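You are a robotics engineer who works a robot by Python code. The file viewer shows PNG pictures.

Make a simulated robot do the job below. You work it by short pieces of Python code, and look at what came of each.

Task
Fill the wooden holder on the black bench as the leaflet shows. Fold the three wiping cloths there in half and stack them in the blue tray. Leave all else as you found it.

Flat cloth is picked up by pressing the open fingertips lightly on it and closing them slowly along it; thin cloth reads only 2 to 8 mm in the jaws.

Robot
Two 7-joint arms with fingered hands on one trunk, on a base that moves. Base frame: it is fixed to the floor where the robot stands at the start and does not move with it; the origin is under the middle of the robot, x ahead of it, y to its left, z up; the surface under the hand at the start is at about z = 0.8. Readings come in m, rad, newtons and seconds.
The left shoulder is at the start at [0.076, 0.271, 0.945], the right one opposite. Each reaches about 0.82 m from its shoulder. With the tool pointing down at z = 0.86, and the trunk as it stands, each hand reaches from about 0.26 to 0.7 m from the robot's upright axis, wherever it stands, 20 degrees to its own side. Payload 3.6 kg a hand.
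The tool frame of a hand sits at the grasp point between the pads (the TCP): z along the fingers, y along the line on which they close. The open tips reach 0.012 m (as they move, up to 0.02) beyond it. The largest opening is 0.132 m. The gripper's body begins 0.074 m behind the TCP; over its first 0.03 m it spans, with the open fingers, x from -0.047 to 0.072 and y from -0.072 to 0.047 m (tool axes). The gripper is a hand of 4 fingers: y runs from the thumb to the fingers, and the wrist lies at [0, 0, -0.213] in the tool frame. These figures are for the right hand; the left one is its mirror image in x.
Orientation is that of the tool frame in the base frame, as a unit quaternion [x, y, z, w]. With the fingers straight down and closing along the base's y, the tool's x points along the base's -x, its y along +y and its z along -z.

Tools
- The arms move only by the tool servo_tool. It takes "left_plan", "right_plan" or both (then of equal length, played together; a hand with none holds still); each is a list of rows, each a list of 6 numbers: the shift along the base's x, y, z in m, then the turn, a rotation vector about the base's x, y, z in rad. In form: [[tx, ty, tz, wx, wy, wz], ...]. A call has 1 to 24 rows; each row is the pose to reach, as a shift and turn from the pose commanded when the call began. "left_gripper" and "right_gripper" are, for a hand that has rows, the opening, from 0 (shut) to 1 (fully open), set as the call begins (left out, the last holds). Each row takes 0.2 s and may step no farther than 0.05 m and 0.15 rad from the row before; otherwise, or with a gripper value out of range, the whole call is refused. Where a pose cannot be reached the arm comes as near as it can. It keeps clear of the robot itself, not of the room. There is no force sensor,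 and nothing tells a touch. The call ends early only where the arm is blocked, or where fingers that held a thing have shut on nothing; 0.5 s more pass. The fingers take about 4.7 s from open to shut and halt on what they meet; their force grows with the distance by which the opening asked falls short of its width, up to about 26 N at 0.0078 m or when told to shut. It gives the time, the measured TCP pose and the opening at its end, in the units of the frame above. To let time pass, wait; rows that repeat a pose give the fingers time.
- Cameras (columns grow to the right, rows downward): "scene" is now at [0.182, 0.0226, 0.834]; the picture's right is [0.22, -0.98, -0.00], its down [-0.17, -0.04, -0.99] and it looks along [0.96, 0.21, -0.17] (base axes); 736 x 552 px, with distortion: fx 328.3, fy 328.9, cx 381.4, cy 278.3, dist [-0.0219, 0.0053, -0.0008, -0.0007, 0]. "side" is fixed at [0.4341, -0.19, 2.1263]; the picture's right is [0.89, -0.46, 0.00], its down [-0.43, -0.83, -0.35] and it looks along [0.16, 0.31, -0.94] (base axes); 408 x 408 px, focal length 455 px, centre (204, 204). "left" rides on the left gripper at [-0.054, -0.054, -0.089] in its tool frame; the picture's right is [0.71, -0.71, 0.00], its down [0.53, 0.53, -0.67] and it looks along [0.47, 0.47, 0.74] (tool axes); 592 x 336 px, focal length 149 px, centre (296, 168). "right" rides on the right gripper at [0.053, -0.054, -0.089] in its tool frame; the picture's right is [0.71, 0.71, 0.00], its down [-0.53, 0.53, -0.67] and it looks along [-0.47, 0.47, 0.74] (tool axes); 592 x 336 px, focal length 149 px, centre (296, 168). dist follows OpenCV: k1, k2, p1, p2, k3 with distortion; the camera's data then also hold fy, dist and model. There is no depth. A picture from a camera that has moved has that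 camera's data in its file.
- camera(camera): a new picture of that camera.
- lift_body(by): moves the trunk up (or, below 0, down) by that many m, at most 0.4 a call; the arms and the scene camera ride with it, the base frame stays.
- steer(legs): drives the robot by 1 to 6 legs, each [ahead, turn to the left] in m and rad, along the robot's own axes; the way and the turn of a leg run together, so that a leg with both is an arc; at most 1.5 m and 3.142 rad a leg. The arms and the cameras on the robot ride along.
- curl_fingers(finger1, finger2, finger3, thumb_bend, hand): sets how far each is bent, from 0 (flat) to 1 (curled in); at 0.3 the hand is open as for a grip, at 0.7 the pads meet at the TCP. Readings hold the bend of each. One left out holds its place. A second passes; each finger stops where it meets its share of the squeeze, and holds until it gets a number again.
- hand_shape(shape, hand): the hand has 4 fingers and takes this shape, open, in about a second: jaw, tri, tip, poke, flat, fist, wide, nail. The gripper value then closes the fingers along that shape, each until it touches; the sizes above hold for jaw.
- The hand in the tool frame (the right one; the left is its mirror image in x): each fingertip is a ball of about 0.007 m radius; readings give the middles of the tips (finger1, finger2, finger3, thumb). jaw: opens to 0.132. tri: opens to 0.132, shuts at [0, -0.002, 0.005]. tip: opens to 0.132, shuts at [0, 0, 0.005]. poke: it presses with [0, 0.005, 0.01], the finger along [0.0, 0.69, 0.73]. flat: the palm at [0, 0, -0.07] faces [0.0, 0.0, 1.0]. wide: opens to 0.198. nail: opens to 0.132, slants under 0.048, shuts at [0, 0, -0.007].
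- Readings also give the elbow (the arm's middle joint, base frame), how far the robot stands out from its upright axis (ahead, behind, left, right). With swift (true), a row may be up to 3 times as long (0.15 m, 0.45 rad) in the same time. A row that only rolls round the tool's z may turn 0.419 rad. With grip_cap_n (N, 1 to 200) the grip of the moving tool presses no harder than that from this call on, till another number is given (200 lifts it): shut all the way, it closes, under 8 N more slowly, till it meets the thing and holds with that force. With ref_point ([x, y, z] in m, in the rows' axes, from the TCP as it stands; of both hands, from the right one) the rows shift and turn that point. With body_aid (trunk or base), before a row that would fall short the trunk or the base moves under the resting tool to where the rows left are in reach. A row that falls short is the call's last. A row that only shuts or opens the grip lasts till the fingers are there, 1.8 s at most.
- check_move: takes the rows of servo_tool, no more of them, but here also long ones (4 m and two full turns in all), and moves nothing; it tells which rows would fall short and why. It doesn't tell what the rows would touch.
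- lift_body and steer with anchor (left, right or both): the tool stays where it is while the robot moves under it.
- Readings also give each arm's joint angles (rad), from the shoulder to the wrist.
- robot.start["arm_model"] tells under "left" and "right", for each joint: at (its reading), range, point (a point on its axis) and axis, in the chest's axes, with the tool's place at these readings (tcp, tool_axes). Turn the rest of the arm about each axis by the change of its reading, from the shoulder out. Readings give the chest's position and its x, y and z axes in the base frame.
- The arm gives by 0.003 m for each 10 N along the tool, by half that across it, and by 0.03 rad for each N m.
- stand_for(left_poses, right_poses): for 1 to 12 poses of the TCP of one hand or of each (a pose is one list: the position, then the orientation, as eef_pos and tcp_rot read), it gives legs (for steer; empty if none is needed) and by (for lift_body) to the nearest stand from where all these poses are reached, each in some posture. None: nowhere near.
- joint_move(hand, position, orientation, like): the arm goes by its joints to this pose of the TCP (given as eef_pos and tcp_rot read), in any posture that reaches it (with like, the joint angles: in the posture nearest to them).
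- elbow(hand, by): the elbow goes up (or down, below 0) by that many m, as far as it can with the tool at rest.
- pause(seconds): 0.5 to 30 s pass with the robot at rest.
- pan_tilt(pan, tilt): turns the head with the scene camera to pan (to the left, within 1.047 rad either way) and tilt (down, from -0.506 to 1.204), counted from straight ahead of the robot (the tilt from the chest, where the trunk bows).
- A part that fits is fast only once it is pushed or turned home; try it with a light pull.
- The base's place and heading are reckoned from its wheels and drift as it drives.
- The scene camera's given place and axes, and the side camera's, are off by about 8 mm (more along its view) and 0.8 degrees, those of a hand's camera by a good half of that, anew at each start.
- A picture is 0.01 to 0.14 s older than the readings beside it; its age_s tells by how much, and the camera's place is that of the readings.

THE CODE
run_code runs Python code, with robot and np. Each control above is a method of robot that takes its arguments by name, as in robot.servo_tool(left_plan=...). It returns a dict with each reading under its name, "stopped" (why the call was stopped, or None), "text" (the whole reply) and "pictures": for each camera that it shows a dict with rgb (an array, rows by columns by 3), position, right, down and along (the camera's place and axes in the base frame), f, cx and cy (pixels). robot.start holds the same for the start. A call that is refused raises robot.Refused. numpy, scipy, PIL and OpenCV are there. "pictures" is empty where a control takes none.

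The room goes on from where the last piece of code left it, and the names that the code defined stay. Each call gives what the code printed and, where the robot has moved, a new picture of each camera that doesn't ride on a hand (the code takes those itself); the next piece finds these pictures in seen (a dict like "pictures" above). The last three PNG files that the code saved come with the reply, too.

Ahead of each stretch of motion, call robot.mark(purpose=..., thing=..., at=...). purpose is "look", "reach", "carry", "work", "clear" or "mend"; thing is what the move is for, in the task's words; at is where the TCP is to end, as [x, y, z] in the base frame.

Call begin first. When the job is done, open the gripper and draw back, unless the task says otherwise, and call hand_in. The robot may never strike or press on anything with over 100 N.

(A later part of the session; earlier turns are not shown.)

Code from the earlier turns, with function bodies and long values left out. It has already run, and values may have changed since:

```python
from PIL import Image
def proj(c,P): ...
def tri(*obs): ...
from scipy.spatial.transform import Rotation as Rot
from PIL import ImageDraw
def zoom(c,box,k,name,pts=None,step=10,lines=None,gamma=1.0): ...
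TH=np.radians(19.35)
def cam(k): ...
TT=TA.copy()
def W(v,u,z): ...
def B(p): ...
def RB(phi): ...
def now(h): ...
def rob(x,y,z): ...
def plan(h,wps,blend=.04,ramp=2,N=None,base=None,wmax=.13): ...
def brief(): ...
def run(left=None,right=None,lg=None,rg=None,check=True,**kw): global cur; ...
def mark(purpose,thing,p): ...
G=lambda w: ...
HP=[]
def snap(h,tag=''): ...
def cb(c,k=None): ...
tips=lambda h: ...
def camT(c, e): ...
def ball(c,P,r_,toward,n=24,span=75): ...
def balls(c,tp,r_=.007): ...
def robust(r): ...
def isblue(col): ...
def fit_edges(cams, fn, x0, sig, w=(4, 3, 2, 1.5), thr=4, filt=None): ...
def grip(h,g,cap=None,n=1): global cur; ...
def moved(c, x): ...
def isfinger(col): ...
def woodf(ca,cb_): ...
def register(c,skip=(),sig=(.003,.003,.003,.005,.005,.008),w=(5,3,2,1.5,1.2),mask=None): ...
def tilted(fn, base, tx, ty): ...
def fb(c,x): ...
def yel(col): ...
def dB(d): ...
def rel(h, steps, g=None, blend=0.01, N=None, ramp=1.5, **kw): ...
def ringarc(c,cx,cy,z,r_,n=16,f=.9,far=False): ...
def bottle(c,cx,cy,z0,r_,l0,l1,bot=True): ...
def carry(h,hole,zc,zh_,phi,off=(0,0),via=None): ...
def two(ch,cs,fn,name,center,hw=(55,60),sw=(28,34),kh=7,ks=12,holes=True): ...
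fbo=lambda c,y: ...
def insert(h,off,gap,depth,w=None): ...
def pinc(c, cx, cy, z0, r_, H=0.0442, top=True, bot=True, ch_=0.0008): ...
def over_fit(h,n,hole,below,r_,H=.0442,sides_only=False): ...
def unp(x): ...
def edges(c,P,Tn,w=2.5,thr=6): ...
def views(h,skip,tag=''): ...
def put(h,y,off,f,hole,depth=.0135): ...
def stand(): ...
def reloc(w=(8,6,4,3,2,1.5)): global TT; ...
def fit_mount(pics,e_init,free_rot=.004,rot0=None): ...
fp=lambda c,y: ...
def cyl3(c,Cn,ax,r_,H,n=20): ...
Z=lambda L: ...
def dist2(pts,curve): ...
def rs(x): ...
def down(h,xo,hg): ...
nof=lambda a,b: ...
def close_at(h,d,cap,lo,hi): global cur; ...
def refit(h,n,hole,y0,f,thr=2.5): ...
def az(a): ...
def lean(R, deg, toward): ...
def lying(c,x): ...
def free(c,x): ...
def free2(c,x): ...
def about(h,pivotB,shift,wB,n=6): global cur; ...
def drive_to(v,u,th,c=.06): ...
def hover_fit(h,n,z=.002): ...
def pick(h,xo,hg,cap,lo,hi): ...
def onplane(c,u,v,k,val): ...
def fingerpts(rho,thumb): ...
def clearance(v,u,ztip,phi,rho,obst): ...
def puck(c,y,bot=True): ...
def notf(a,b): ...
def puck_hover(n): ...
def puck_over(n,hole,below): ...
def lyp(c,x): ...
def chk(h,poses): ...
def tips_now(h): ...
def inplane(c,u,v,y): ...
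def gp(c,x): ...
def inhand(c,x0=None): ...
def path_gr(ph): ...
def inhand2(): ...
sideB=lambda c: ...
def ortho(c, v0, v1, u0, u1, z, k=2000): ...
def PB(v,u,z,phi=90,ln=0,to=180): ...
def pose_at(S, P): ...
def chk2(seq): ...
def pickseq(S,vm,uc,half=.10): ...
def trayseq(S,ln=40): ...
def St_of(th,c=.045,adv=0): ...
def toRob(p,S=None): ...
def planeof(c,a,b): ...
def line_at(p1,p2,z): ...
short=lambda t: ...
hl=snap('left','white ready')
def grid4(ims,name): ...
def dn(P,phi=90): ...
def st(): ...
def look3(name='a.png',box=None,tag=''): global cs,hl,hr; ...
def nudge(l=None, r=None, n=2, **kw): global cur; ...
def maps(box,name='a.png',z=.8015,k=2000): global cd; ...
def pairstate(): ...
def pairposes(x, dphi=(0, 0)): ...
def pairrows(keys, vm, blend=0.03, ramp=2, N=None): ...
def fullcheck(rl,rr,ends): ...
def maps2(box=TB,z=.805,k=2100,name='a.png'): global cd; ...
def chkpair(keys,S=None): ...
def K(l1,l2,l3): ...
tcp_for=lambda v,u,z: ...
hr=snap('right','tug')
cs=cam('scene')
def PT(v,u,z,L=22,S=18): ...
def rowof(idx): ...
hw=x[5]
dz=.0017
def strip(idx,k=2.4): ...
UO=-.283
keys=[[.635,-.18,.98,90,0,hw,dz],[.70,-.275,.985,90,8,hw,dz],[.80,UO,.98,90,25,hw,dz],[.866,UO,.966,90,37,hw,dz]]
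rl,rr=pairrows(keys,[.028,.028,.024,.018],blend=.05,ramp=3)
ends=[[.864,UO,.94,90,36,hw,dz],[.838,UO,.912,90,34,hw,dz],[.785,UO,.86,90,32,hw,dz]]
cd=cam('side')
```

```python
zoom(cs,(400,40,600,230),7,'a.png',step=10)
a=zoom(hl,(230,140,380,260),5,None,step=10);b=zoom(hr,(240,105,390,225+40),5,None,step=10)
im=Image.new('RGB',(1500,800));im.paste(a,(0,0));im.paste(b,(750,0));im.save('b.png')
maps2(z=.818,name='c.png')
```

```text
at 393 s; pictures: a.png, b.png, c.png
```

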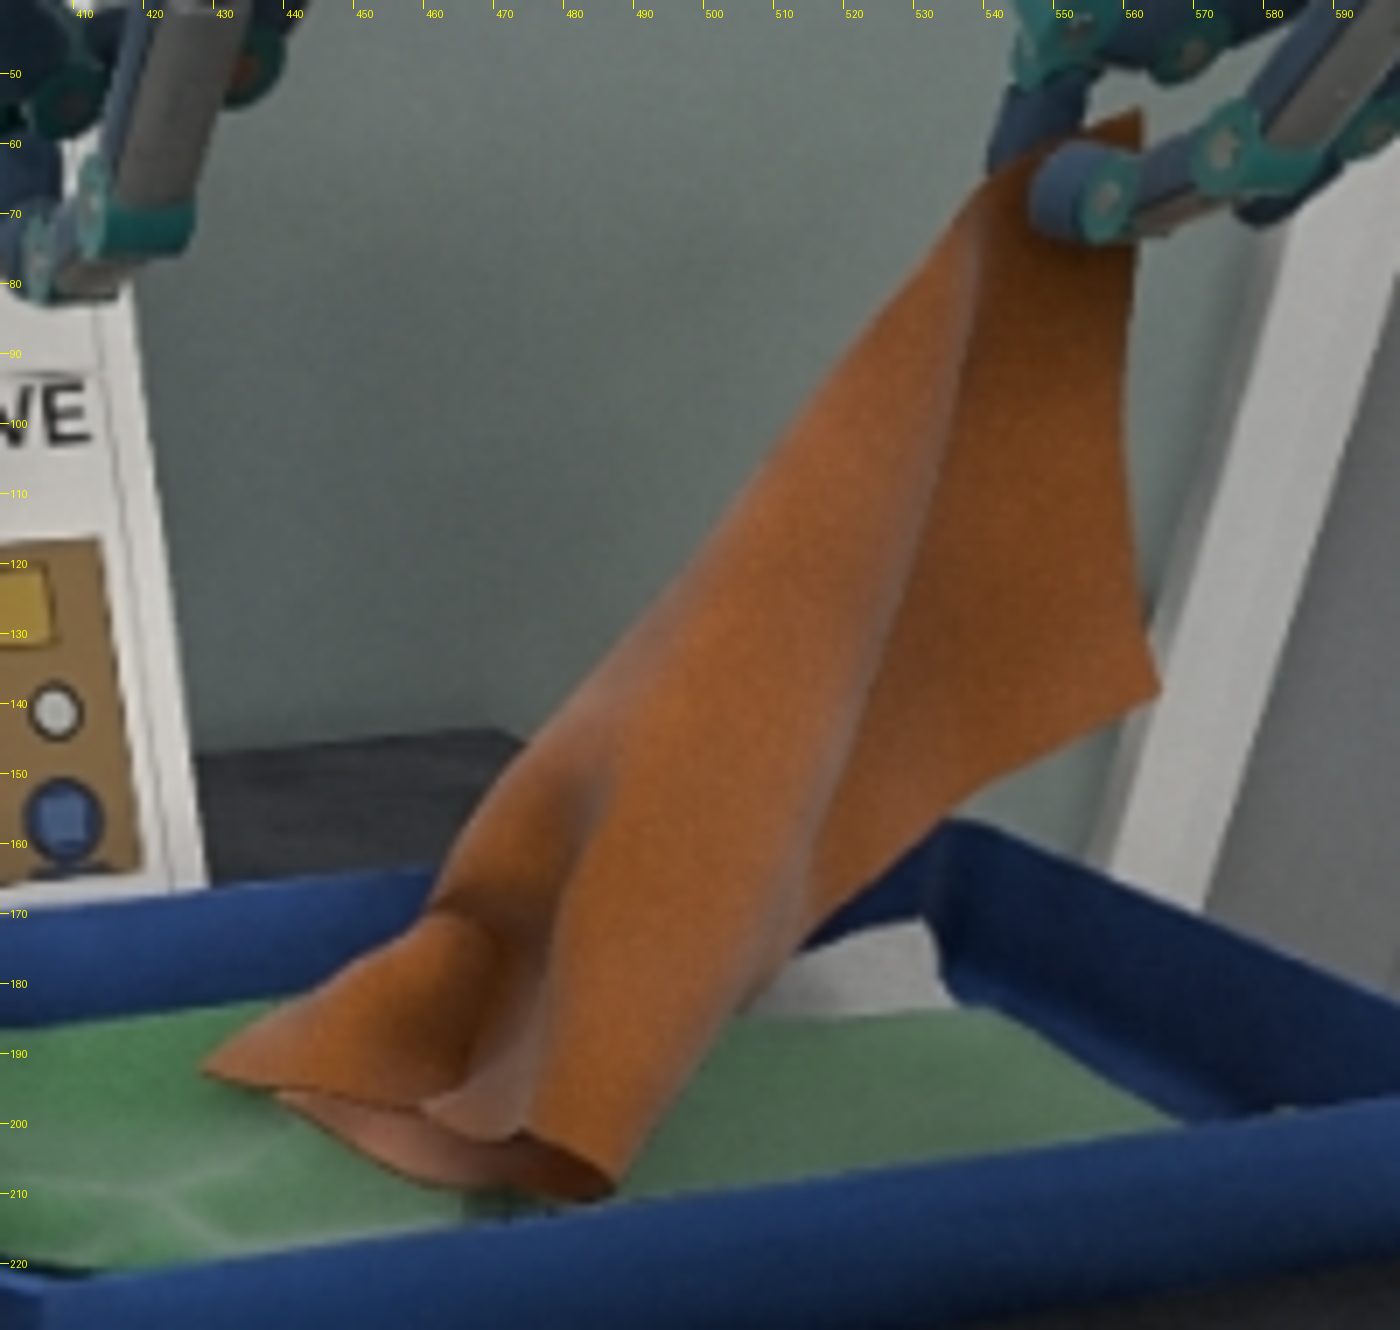

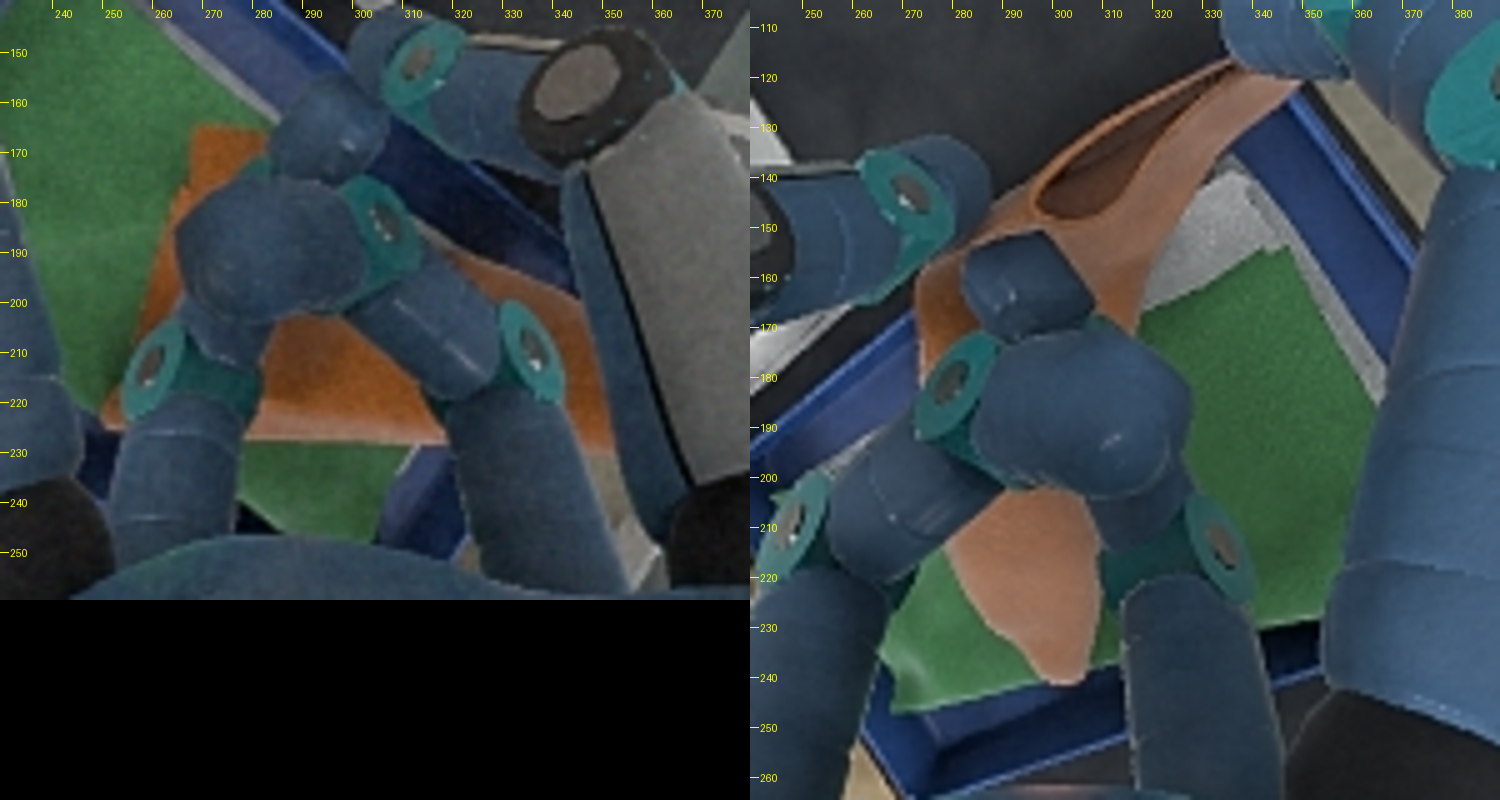

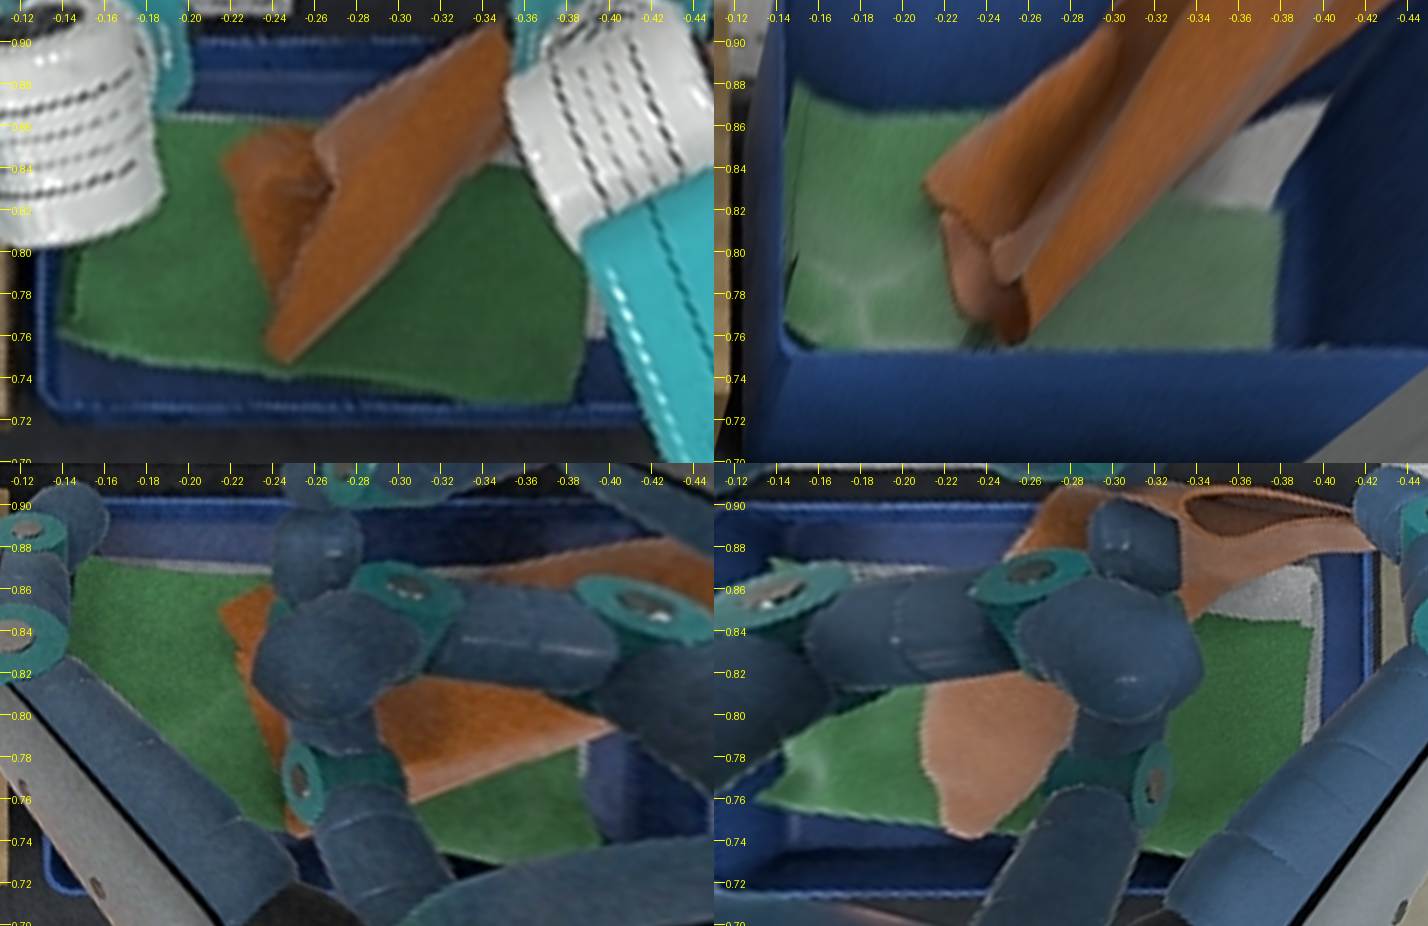

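```python
S_=sideB(cd);c2=cb(cs,'scene');L=cb(hl);Rr=cb(hr)
zoom(cs,(420,160,510,220),15,'a.png',step=5)
a=zoom(hl,(240,155,300,235),10,None,step=5);b=zoom(hr,(270,195,330,255),10,None,step=5);c=zoom(cd,(268,210,318,260),12,None,step=5)
im=Image.new('RGB',(1800,800));im.paste(a,(0,0));im.paste(b,(600,0));im.paste(c,(1200,0));im.save('b.png')
print('A',tri((c2,428,192.3),(L,267.5,164.2)),tri((c2,428,192.3),(S_,290,219.5)))
print('B',tri((c2,438,195.3),(L,265,176.3)))
print('C',tri((c2,486,209.5),(L,250,224.5)),tri((c2,486,209.5),(S_,278,248)),tri((c2,486,209.5),(Rr,303,240.5)))
```

```text
A (array([ 0.8497, -0.2144,  0.8114]), [0.0007, 0.0007]) (array([ 0.8433, -0.2123,  0.8143]), [0.0001, 0.0001])
B (array([ 0.8296, -0.222 ,  0.8139]), [0.0, 0.0])
C (array([ 0.7453, -0.2468,  0.8252]), [0.0005, 0.0005]) (array([ 0.7447, -0.2448,  0.8267]), [0.0019, 0.0019]) (array([ 0.746 , -0.2426,  0.828 ]), [0.0046, 0.0046])
at 393 s; pictures: a.png, b.png
```

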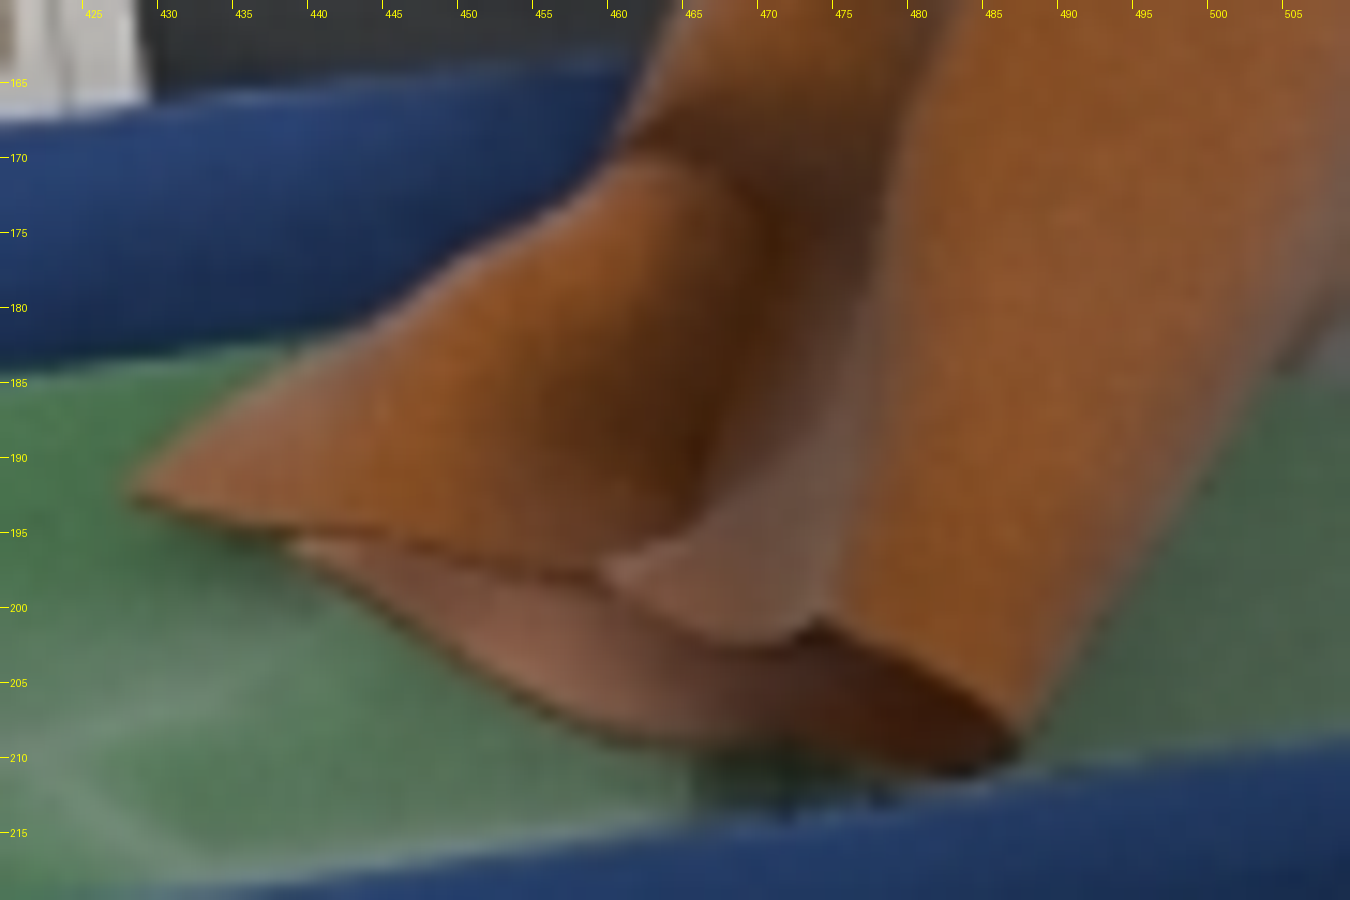

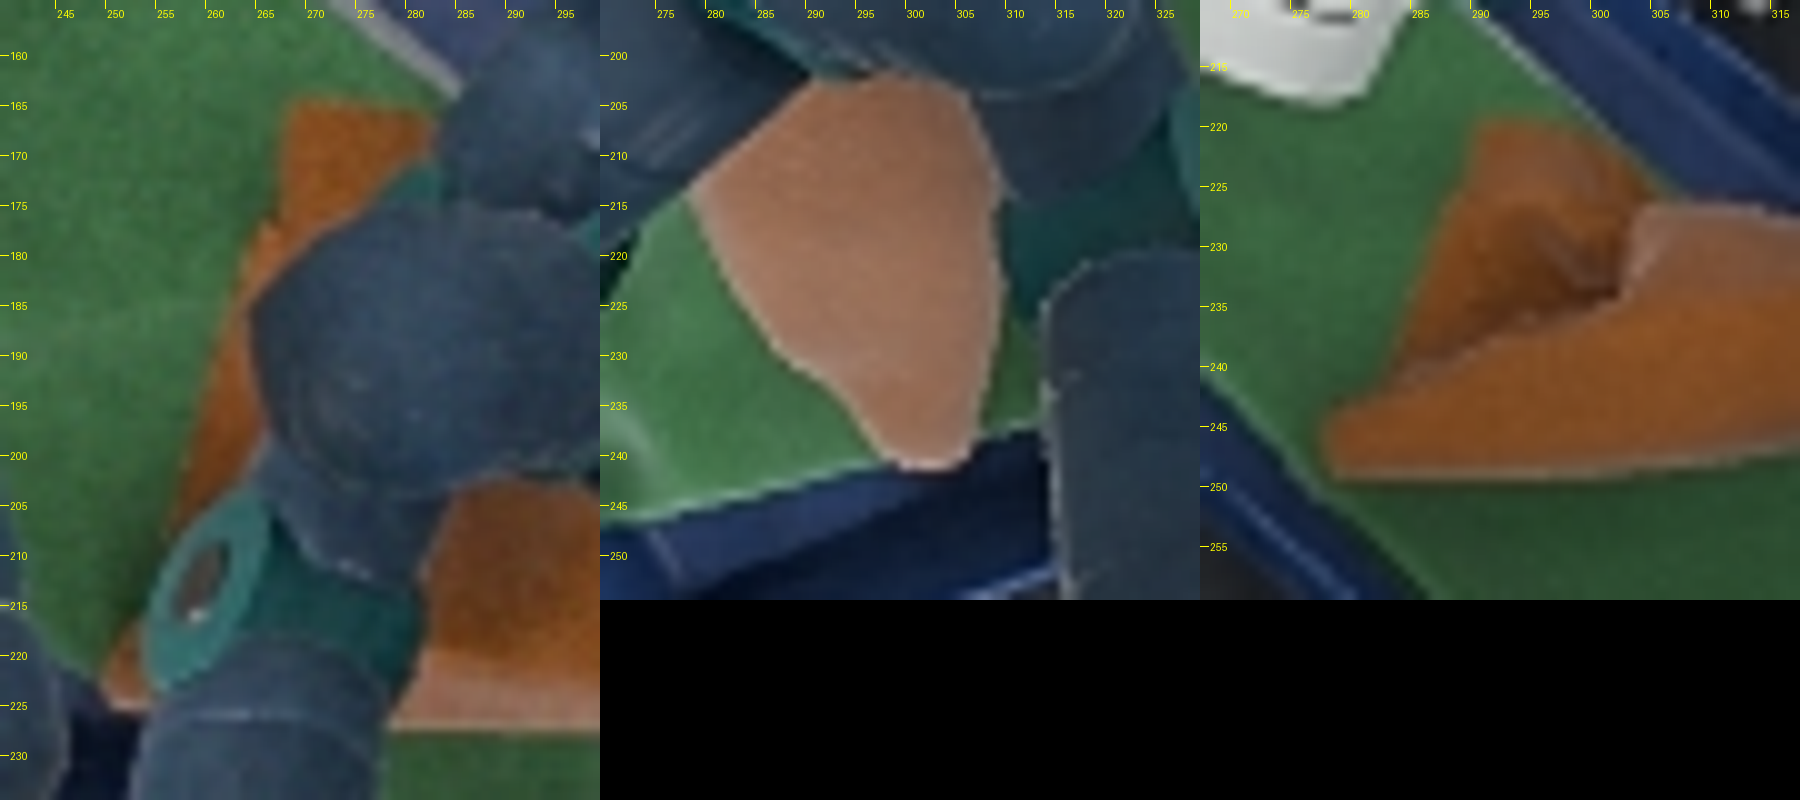

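```python
for q in((277.5,244),(280,242.3),(283,240.5),(286,239)): print('D',q,tri((c2,473.6,200.3),(S_,*q)))
for q in((283,240),(284.5,237),(286,232)): print('E',q,tri((c2,459.5,197.5),(S_,*q)))
for q in((283,241),(285,239.5),(287,238)): print('valley',q,tri((c2,469,202),(S_,*q)))
PRr=tips('right')[[1,3]].mean(0);C=np.array([.745,-.246,.826]);t=(PRr-C)/np.linalg.norm(PRr-C);print(PRr,t,np.linalg.norm(PRr-C))
for ph,Lb,Sb in((130,0,0),(130,10,0),(130,20,0),(125,15,10),(120,20,10)):
    R=lean(lean(RB(ph),Lb,180),Sb,90)
    ps=[(W(.765,-.25,.90),R),(W(.768,-.258,.843),R)]
    print(ph,Lb,Sb,chk('left',ps).split('left fingertips')[0][:300])
```

```text
D (277.5, 244) (array([ 0.7524, -0.2342,  0.8353]), [0.0011, 0.0011])
D (280, 242.3) (array([ 0.7612, -0.2375,  0.8321]), [0.0007, 0.0007])
D (283, 240.5) (array([ 0.7715, -0.2416,  0.8282]), [0.0025, 0.0025])
D (286, 239) (array([ 0.7815, -0.2461,  0.8242]), [0.004, 0.004])
E (283, 240) (array([ 0.7781, -0.234 ,  0.8273]), [0.0056, 0.0056])
E (284.5, 237) (array([ 0.7866, -0.2344,  0.8253]), [0.0017, 0.0017])
E (286, 232) (array([ 0.798 , -0.2332,  0.8235]), [0.005, 0.005])
valley (283, 241) (array([ 0.7736, -0.24  ,  0.8242]), [0.0004, 0.0004])
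valley (285, 239.5) (array([ 0.781 , -0.2426,  0.8215]), [0.0012, 0.0012])
valley (287, 238) (array([ 0.7885, -0.2451,  0.8188]), [0.0029, 0.0029])
[ 0.8714 -0.385   0.9634] [ 0.5431 -0.5972  0.5903] 0.23282815014038877
130 0 0 left hand would fall short: row 1, 2 (row 1: the arm would meet the robot's body; short by 0.125 m and 0.838 rad; no clear posture reaches the last pose from here; it does with the base 0.2 m ahead and 0.0 to the left; with body_aid the robot looks for a place from which the rows are in reach)

130 10 0 left hand would fall short: row 1, 2 (row 1: the arm would meet the robot's body; short by 0.121 m and 0.733 rad; no clear posture reaches the last pose from here; it does with the base 0.2 m ahead and 0.0 to the left; it does with the tool turned by [-0.262, -0.454, -0.07] rad about the base axes; 
130 20 0 left hand would fall short: row 1, 2 (row 1: the arm would meet the robot's body; short by 0.115 m and 0.611 rad; no clear posture reaches the last pose from here; it does with the base 0.1 m ahead and 0.0 to the left and the trunk moved by -0.3; it does with the tool turned by [-0.244, -0.436, -0.1
125 15 10 left hand would fall short: row 1, 2 (row 1: the arm would meet the robot's body; short by 0.098 m and 0.559 rad; no clear posture reaches the last pose from here; it does with the base 0.1 m ahead and 0.0 to the left; it does with the tool turned by [-0.14, -0.209, -0.035] rad about the base axes; 
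120 20 10 left hand would fall short: row 1, 2 (row 1: the arm would meet the robot's body; short by 0.072 m and 0.367 rad; the last pose is in reach with the trunk moved by -0.35 m; with body_aid the robot looks for a place from which the rows are in reach)
at 393 s; pictures: scene, side
```

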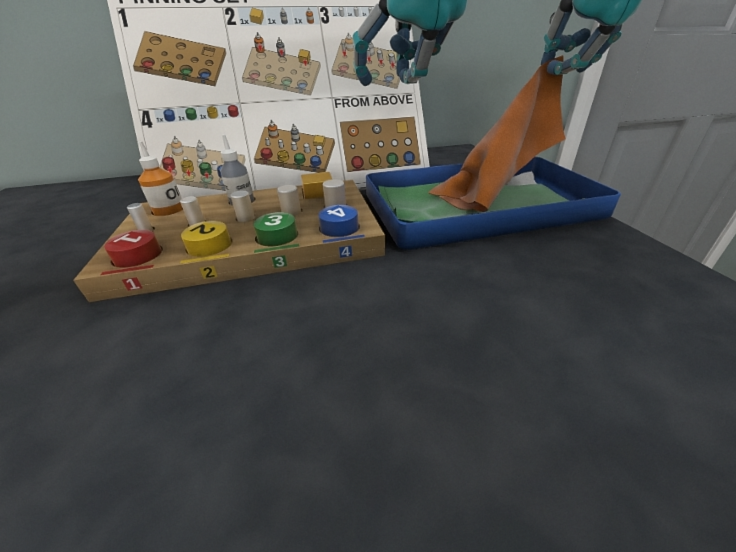

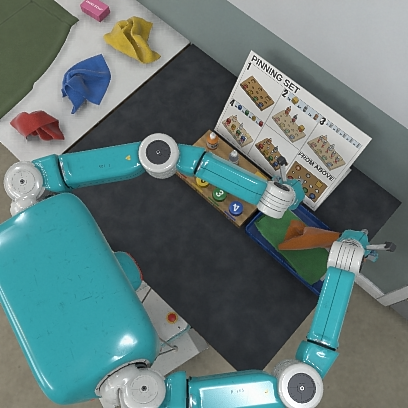

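```python
def short2(t):
    t=t.split('left fingertips')[0]
    if t.startswith('every'): return 'OK'
    import re
    m=re.search(r'\(row (\d+): ([^;]*); short by ([\d.]+) m and ([\d.]+) rad',t)
    return m.groups() if m else t[:120]
for ph in(90,105,120):
  for Lb,Sb in((10,10),(10,20),(10,30),(20,20),(20,30),(30,15),(30,30),(40,10)):
    R=lean(lean(RB(ph),Lb,180),Sb,90)
    ps=[(W(.765,-.235,.89),R),(W(.768,-.258,.843),R)]
    print(ph,Lb,Sb,short2(chk('left',ps)))
```

```text
90 10 10 ('1', "the arm would meet the robot's body", '0.009', '0.035')
90 10 20 OK
90 10 30 OK
90 20 20 OK
90 20 30 OK
90 30 15 OK
90 30 30 OK
90 40 10 ('2', "the arm would meet the robot's body", '0.043', '0.0')
105 10 10 ('1', "the arm would meet the robot's body", '0.027', '0.122')
105 10 20 OK
105 10 30 OK
105 20 20 OK
105 20 30 OK
105 30 15 OK
105 30 30 OK
105 40 10 ('2', "the arm would meet the robot's body", '0.039', '0.0')
120 10 10 ('1', "the arm would meet the robot's body", '0.077', '0.436')
120 10 20 OK
120 10 30 OK
120 20 20 OK
120 20 30 OK
120 30 15 OK
120 30 30 OK
120 40 10 ('2', "the arm would meet the robot's body", '0.035', '0.0')
at 393 s; pictures: scene, side
```

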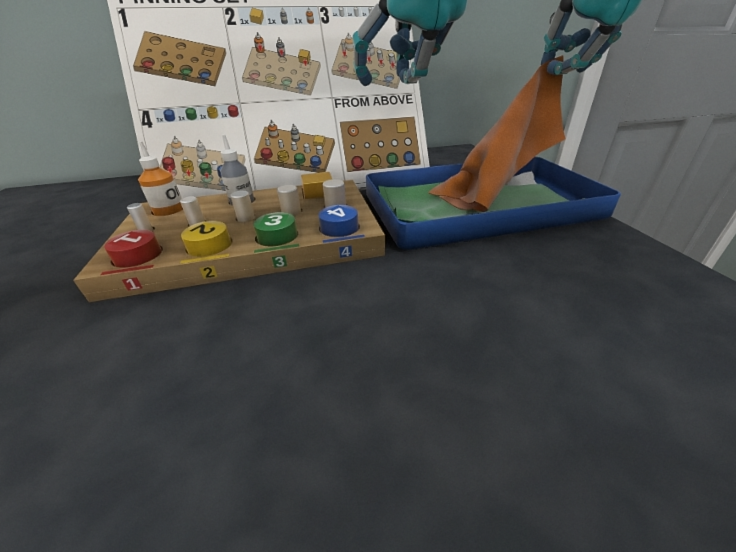

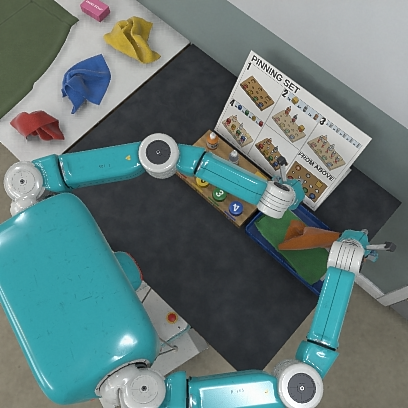

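```python
mark('mend','orange wiping cloth',W(.767,-.258,.846))
cur=robot.curl_fingers(hand='left',finger1=.05,finger2=.585,thumb_bend=.585)
st()
look3('c.png',tag='left opened')
```

```text
left [ 0.8653 -0.1816  0.9678] [0.19, 0.59, 1.0, 0.58] [[-0.0837, 0.0, -0.004], [-0.0001, 0.0267, 0.0049], [-0.0179, 0.0, -0.0379], [-0.0004, -0.0252, 0.0053]]
right [ 0.8656 -0.3849  0.9645] [0.45, 0.73, 1.0, 0.7] [[0.0481, -0.0009, 0.0057], [0.0001, 0.0018, 0.0012], [0.0172, 0.0005, -0.0381], [0.0001, -0.0097, 0.0075]]
t 393.8 None
at 394 s; pictures: scene, side, b.png, c.png
```

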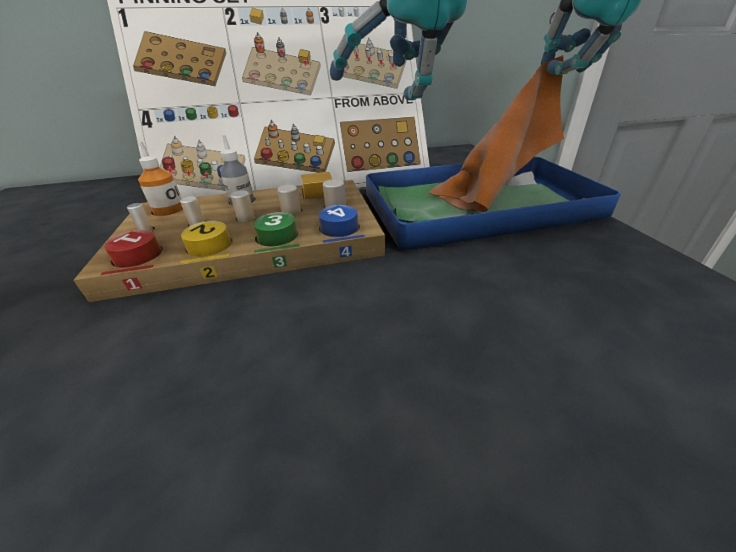

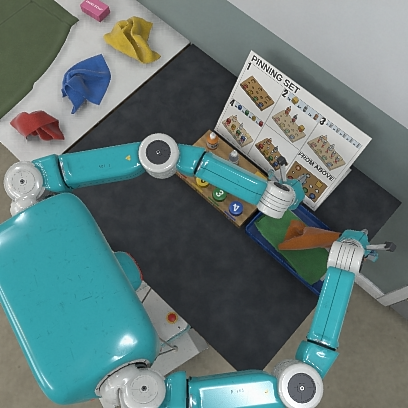

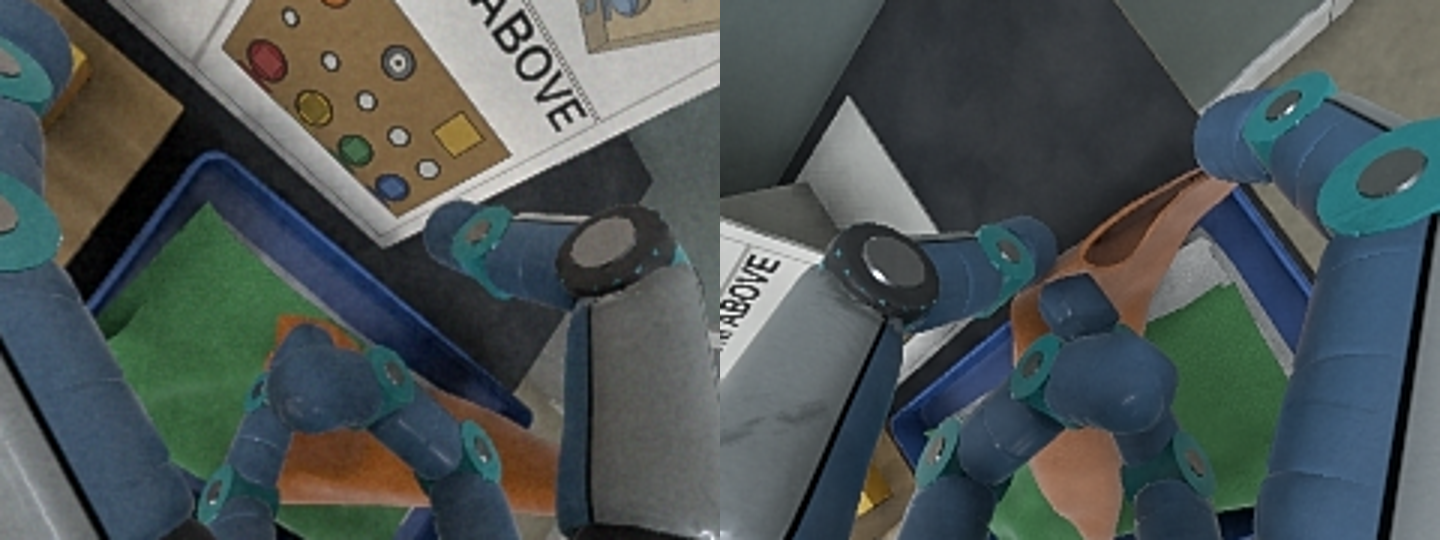

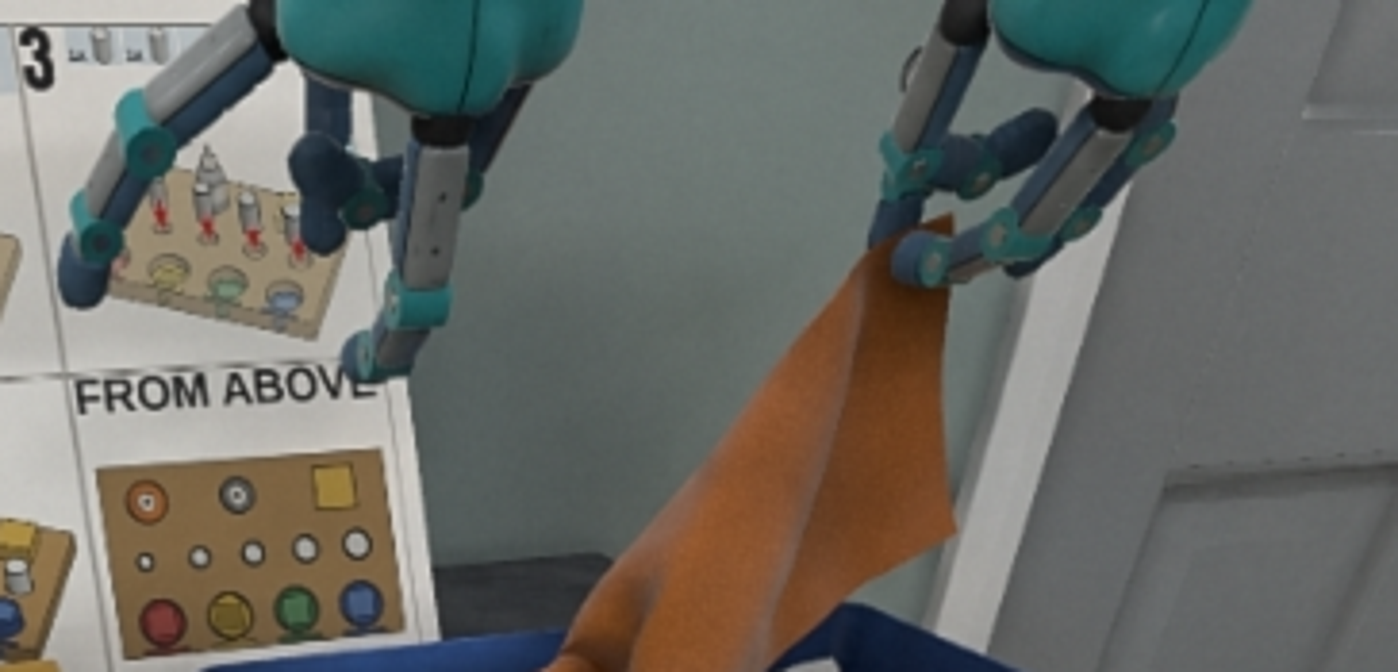

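```python
RG=lean(lean(RB(134),15,180),22,90)
Rb=Rot.from_euler('z',-(TH+TT[2]))*RG
print('x',Rb.apply([1,0,0]),'y',Rb.apply([0,1,0]),'z',Rb.apply([0,0,1]))
M=np.array([.7675,-.2585,.8435])
TG=M-Rb.apply([0,0,.005])
for n,t_ in(('f1',[-.097,0,-.016]),('f1 joint',[-.096,0,-.034]),('f2',[0,.0267,.005]),('f2 joint',[0,.038,-.008]),('f2 knuckle',[0,.048,-.032]),('thumb',[0,-.0252,.005]),('f3 knuckle',[.035,0,-.03]),('cam',[-.054,-.054,-.089])): print(n,TG+Rb.apply(t_))
HV=TG-Rb.apply([0,0,.04])
wl=[(W(.80,-.20,.925),lean(lean(RB(115),24,180),14,90),.03),(W(*HV),RG,.02)]
rl=plan('left',wl,.04);print(len(rl),short2(robot.check_move(left_plan=rl.tolist()+[np.r_[W(*TG)-now('left')[0],(RG*now('left')[1].inv()).as_rotvec()].tolist()])['text']))
im=zoom(cd,(268,210,318,260),12,None,step=5);d=ImageDraw.Draw(im)
im2=zoom(cs,(420,160,510,220),10,None,step=5);d2=ImageDraw.Draw(im2)
for t_ in([0,.0267,.005],[0,-.0252,.005],[0,0,.005]):
    P=TG+Rb.apply(t_);q=(proj(S_,P)[0]+.5-[268,210])*12;d.ellipse([*(q-6),*(q+6)],outline='magenta');q=(proj(c2,P)[0]+.5-[420,160])*10;d2.ellipse([*(q-6),*(q+6)],outline='magenta')
Image.fromarray(np.concatenate([np.array(im),np.array(im2)],1)).save('a.png')
```

```text
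x [ 0.671  -0.5996  0.4362] y [-0.6948 -0.7138  0.0876] z [ 0.2588 -0.3618 -0.8956]
f1 [ 0.697  -0.1927  0.82  ]
f1 joint [ 0.693  -0.1868  0.8366]
f2 [ 0.7489 -0.2776  0.8458]
f2 joint [ 0.7377 -0.2809  0.8585]
f2 knuckle [ 0.7246 -0.2794  0.8808]
thumb [ 0.785  -0.2405  0.8413]
f3 knuckle [ 0.7819 -0.2668  0.8901]
cam [ 0.7445 -0.1536  0.8994]
11 OK
at 394 s; pictures: scene, side, a.png
```

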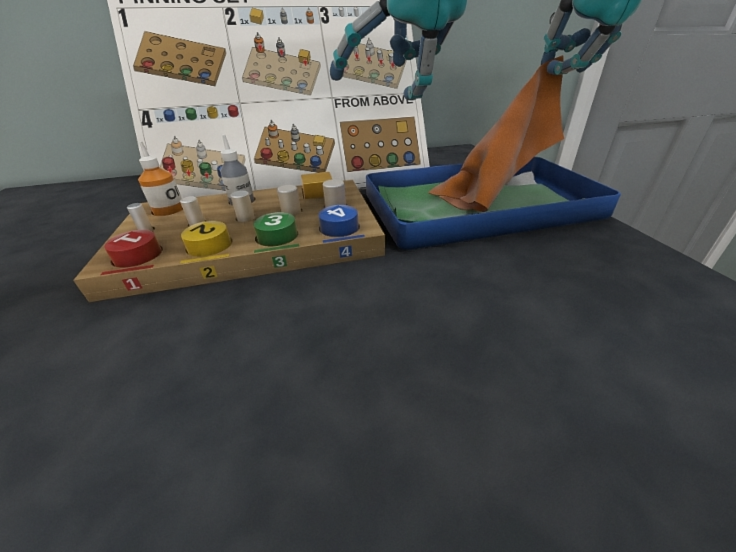

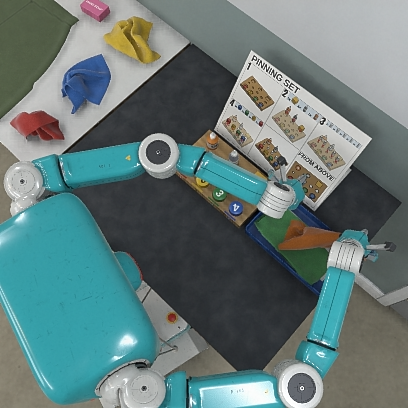

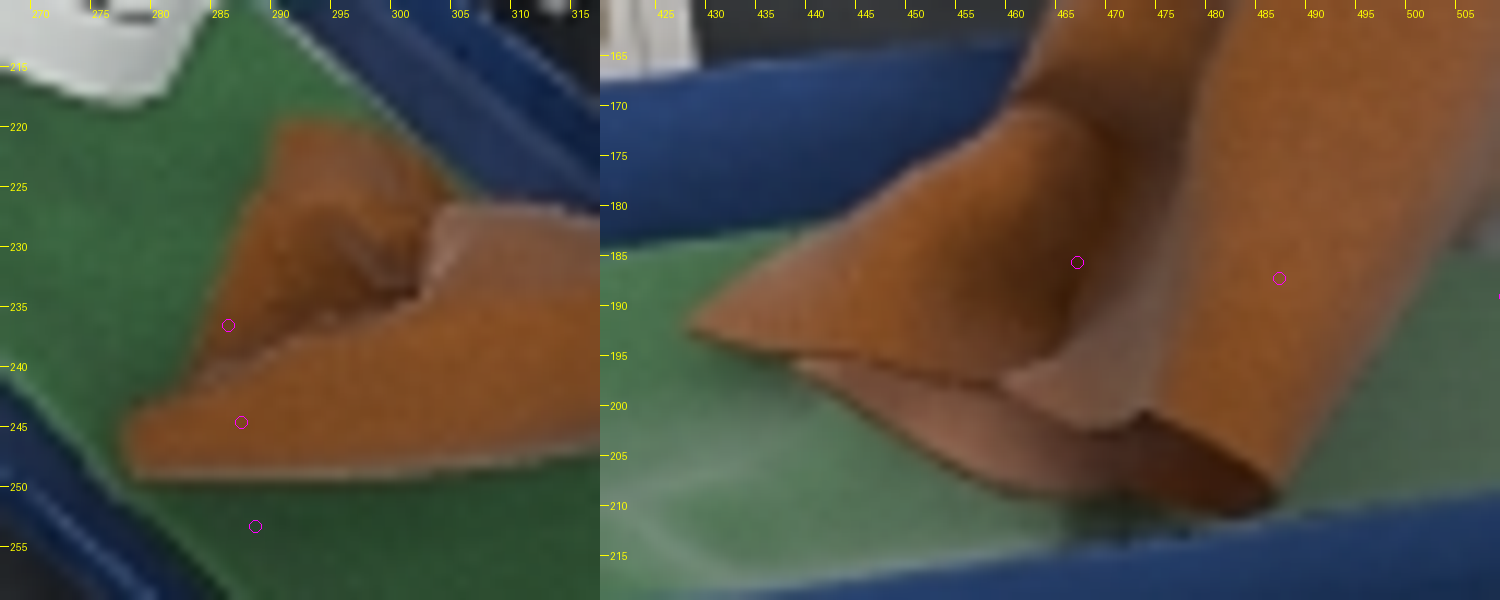

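```python
mark('mend','orange wiping cloth',W(*TG))
run(left=rl)
st();print(tips('left'),B(cur['left_elbow']))
look3('c.png',tag='regrip hover')
zoom(hl,(200,70,400,230),7,'b.png',step=10)
cd=cam('side');zoom(cd,(235,175,375,305),7,'a.png',step=10)
```

```text
left [ 0.7557 -0.2422  0.8831] [0.04, 0.58, 1.0, 0.58] [[-0.0968, -0.0004, -0.0109], [-0.0001, 0.0267, 0.0049], [-0.0179, 0.0, -0.0379], [-0.0004, -0.0252, 0.0053]]
right [ 0.8655 -0.385   0.9644] [0.45, 0.73, 1.0, 0.7] [[0.0481, -0.0009, 0.0057], [0.0001, 0.0018, 0.0012], [0.0172, 0.0005, -0.0381], [0.0001, -0.0097, 0.0075]]
t 396.4 None
[[ 0.6885 -0.1793  0.851 ]
 [ 0.7382 -0.2628  0.8809]
 [ 0.734  -0.2177  0.9094]
 [ 0.7744 -0.2259  0.876 ]] [0.6443 0.118  1.091 ]
at 397 s; pictures: scene, side, c.png, b.png, a.png
```

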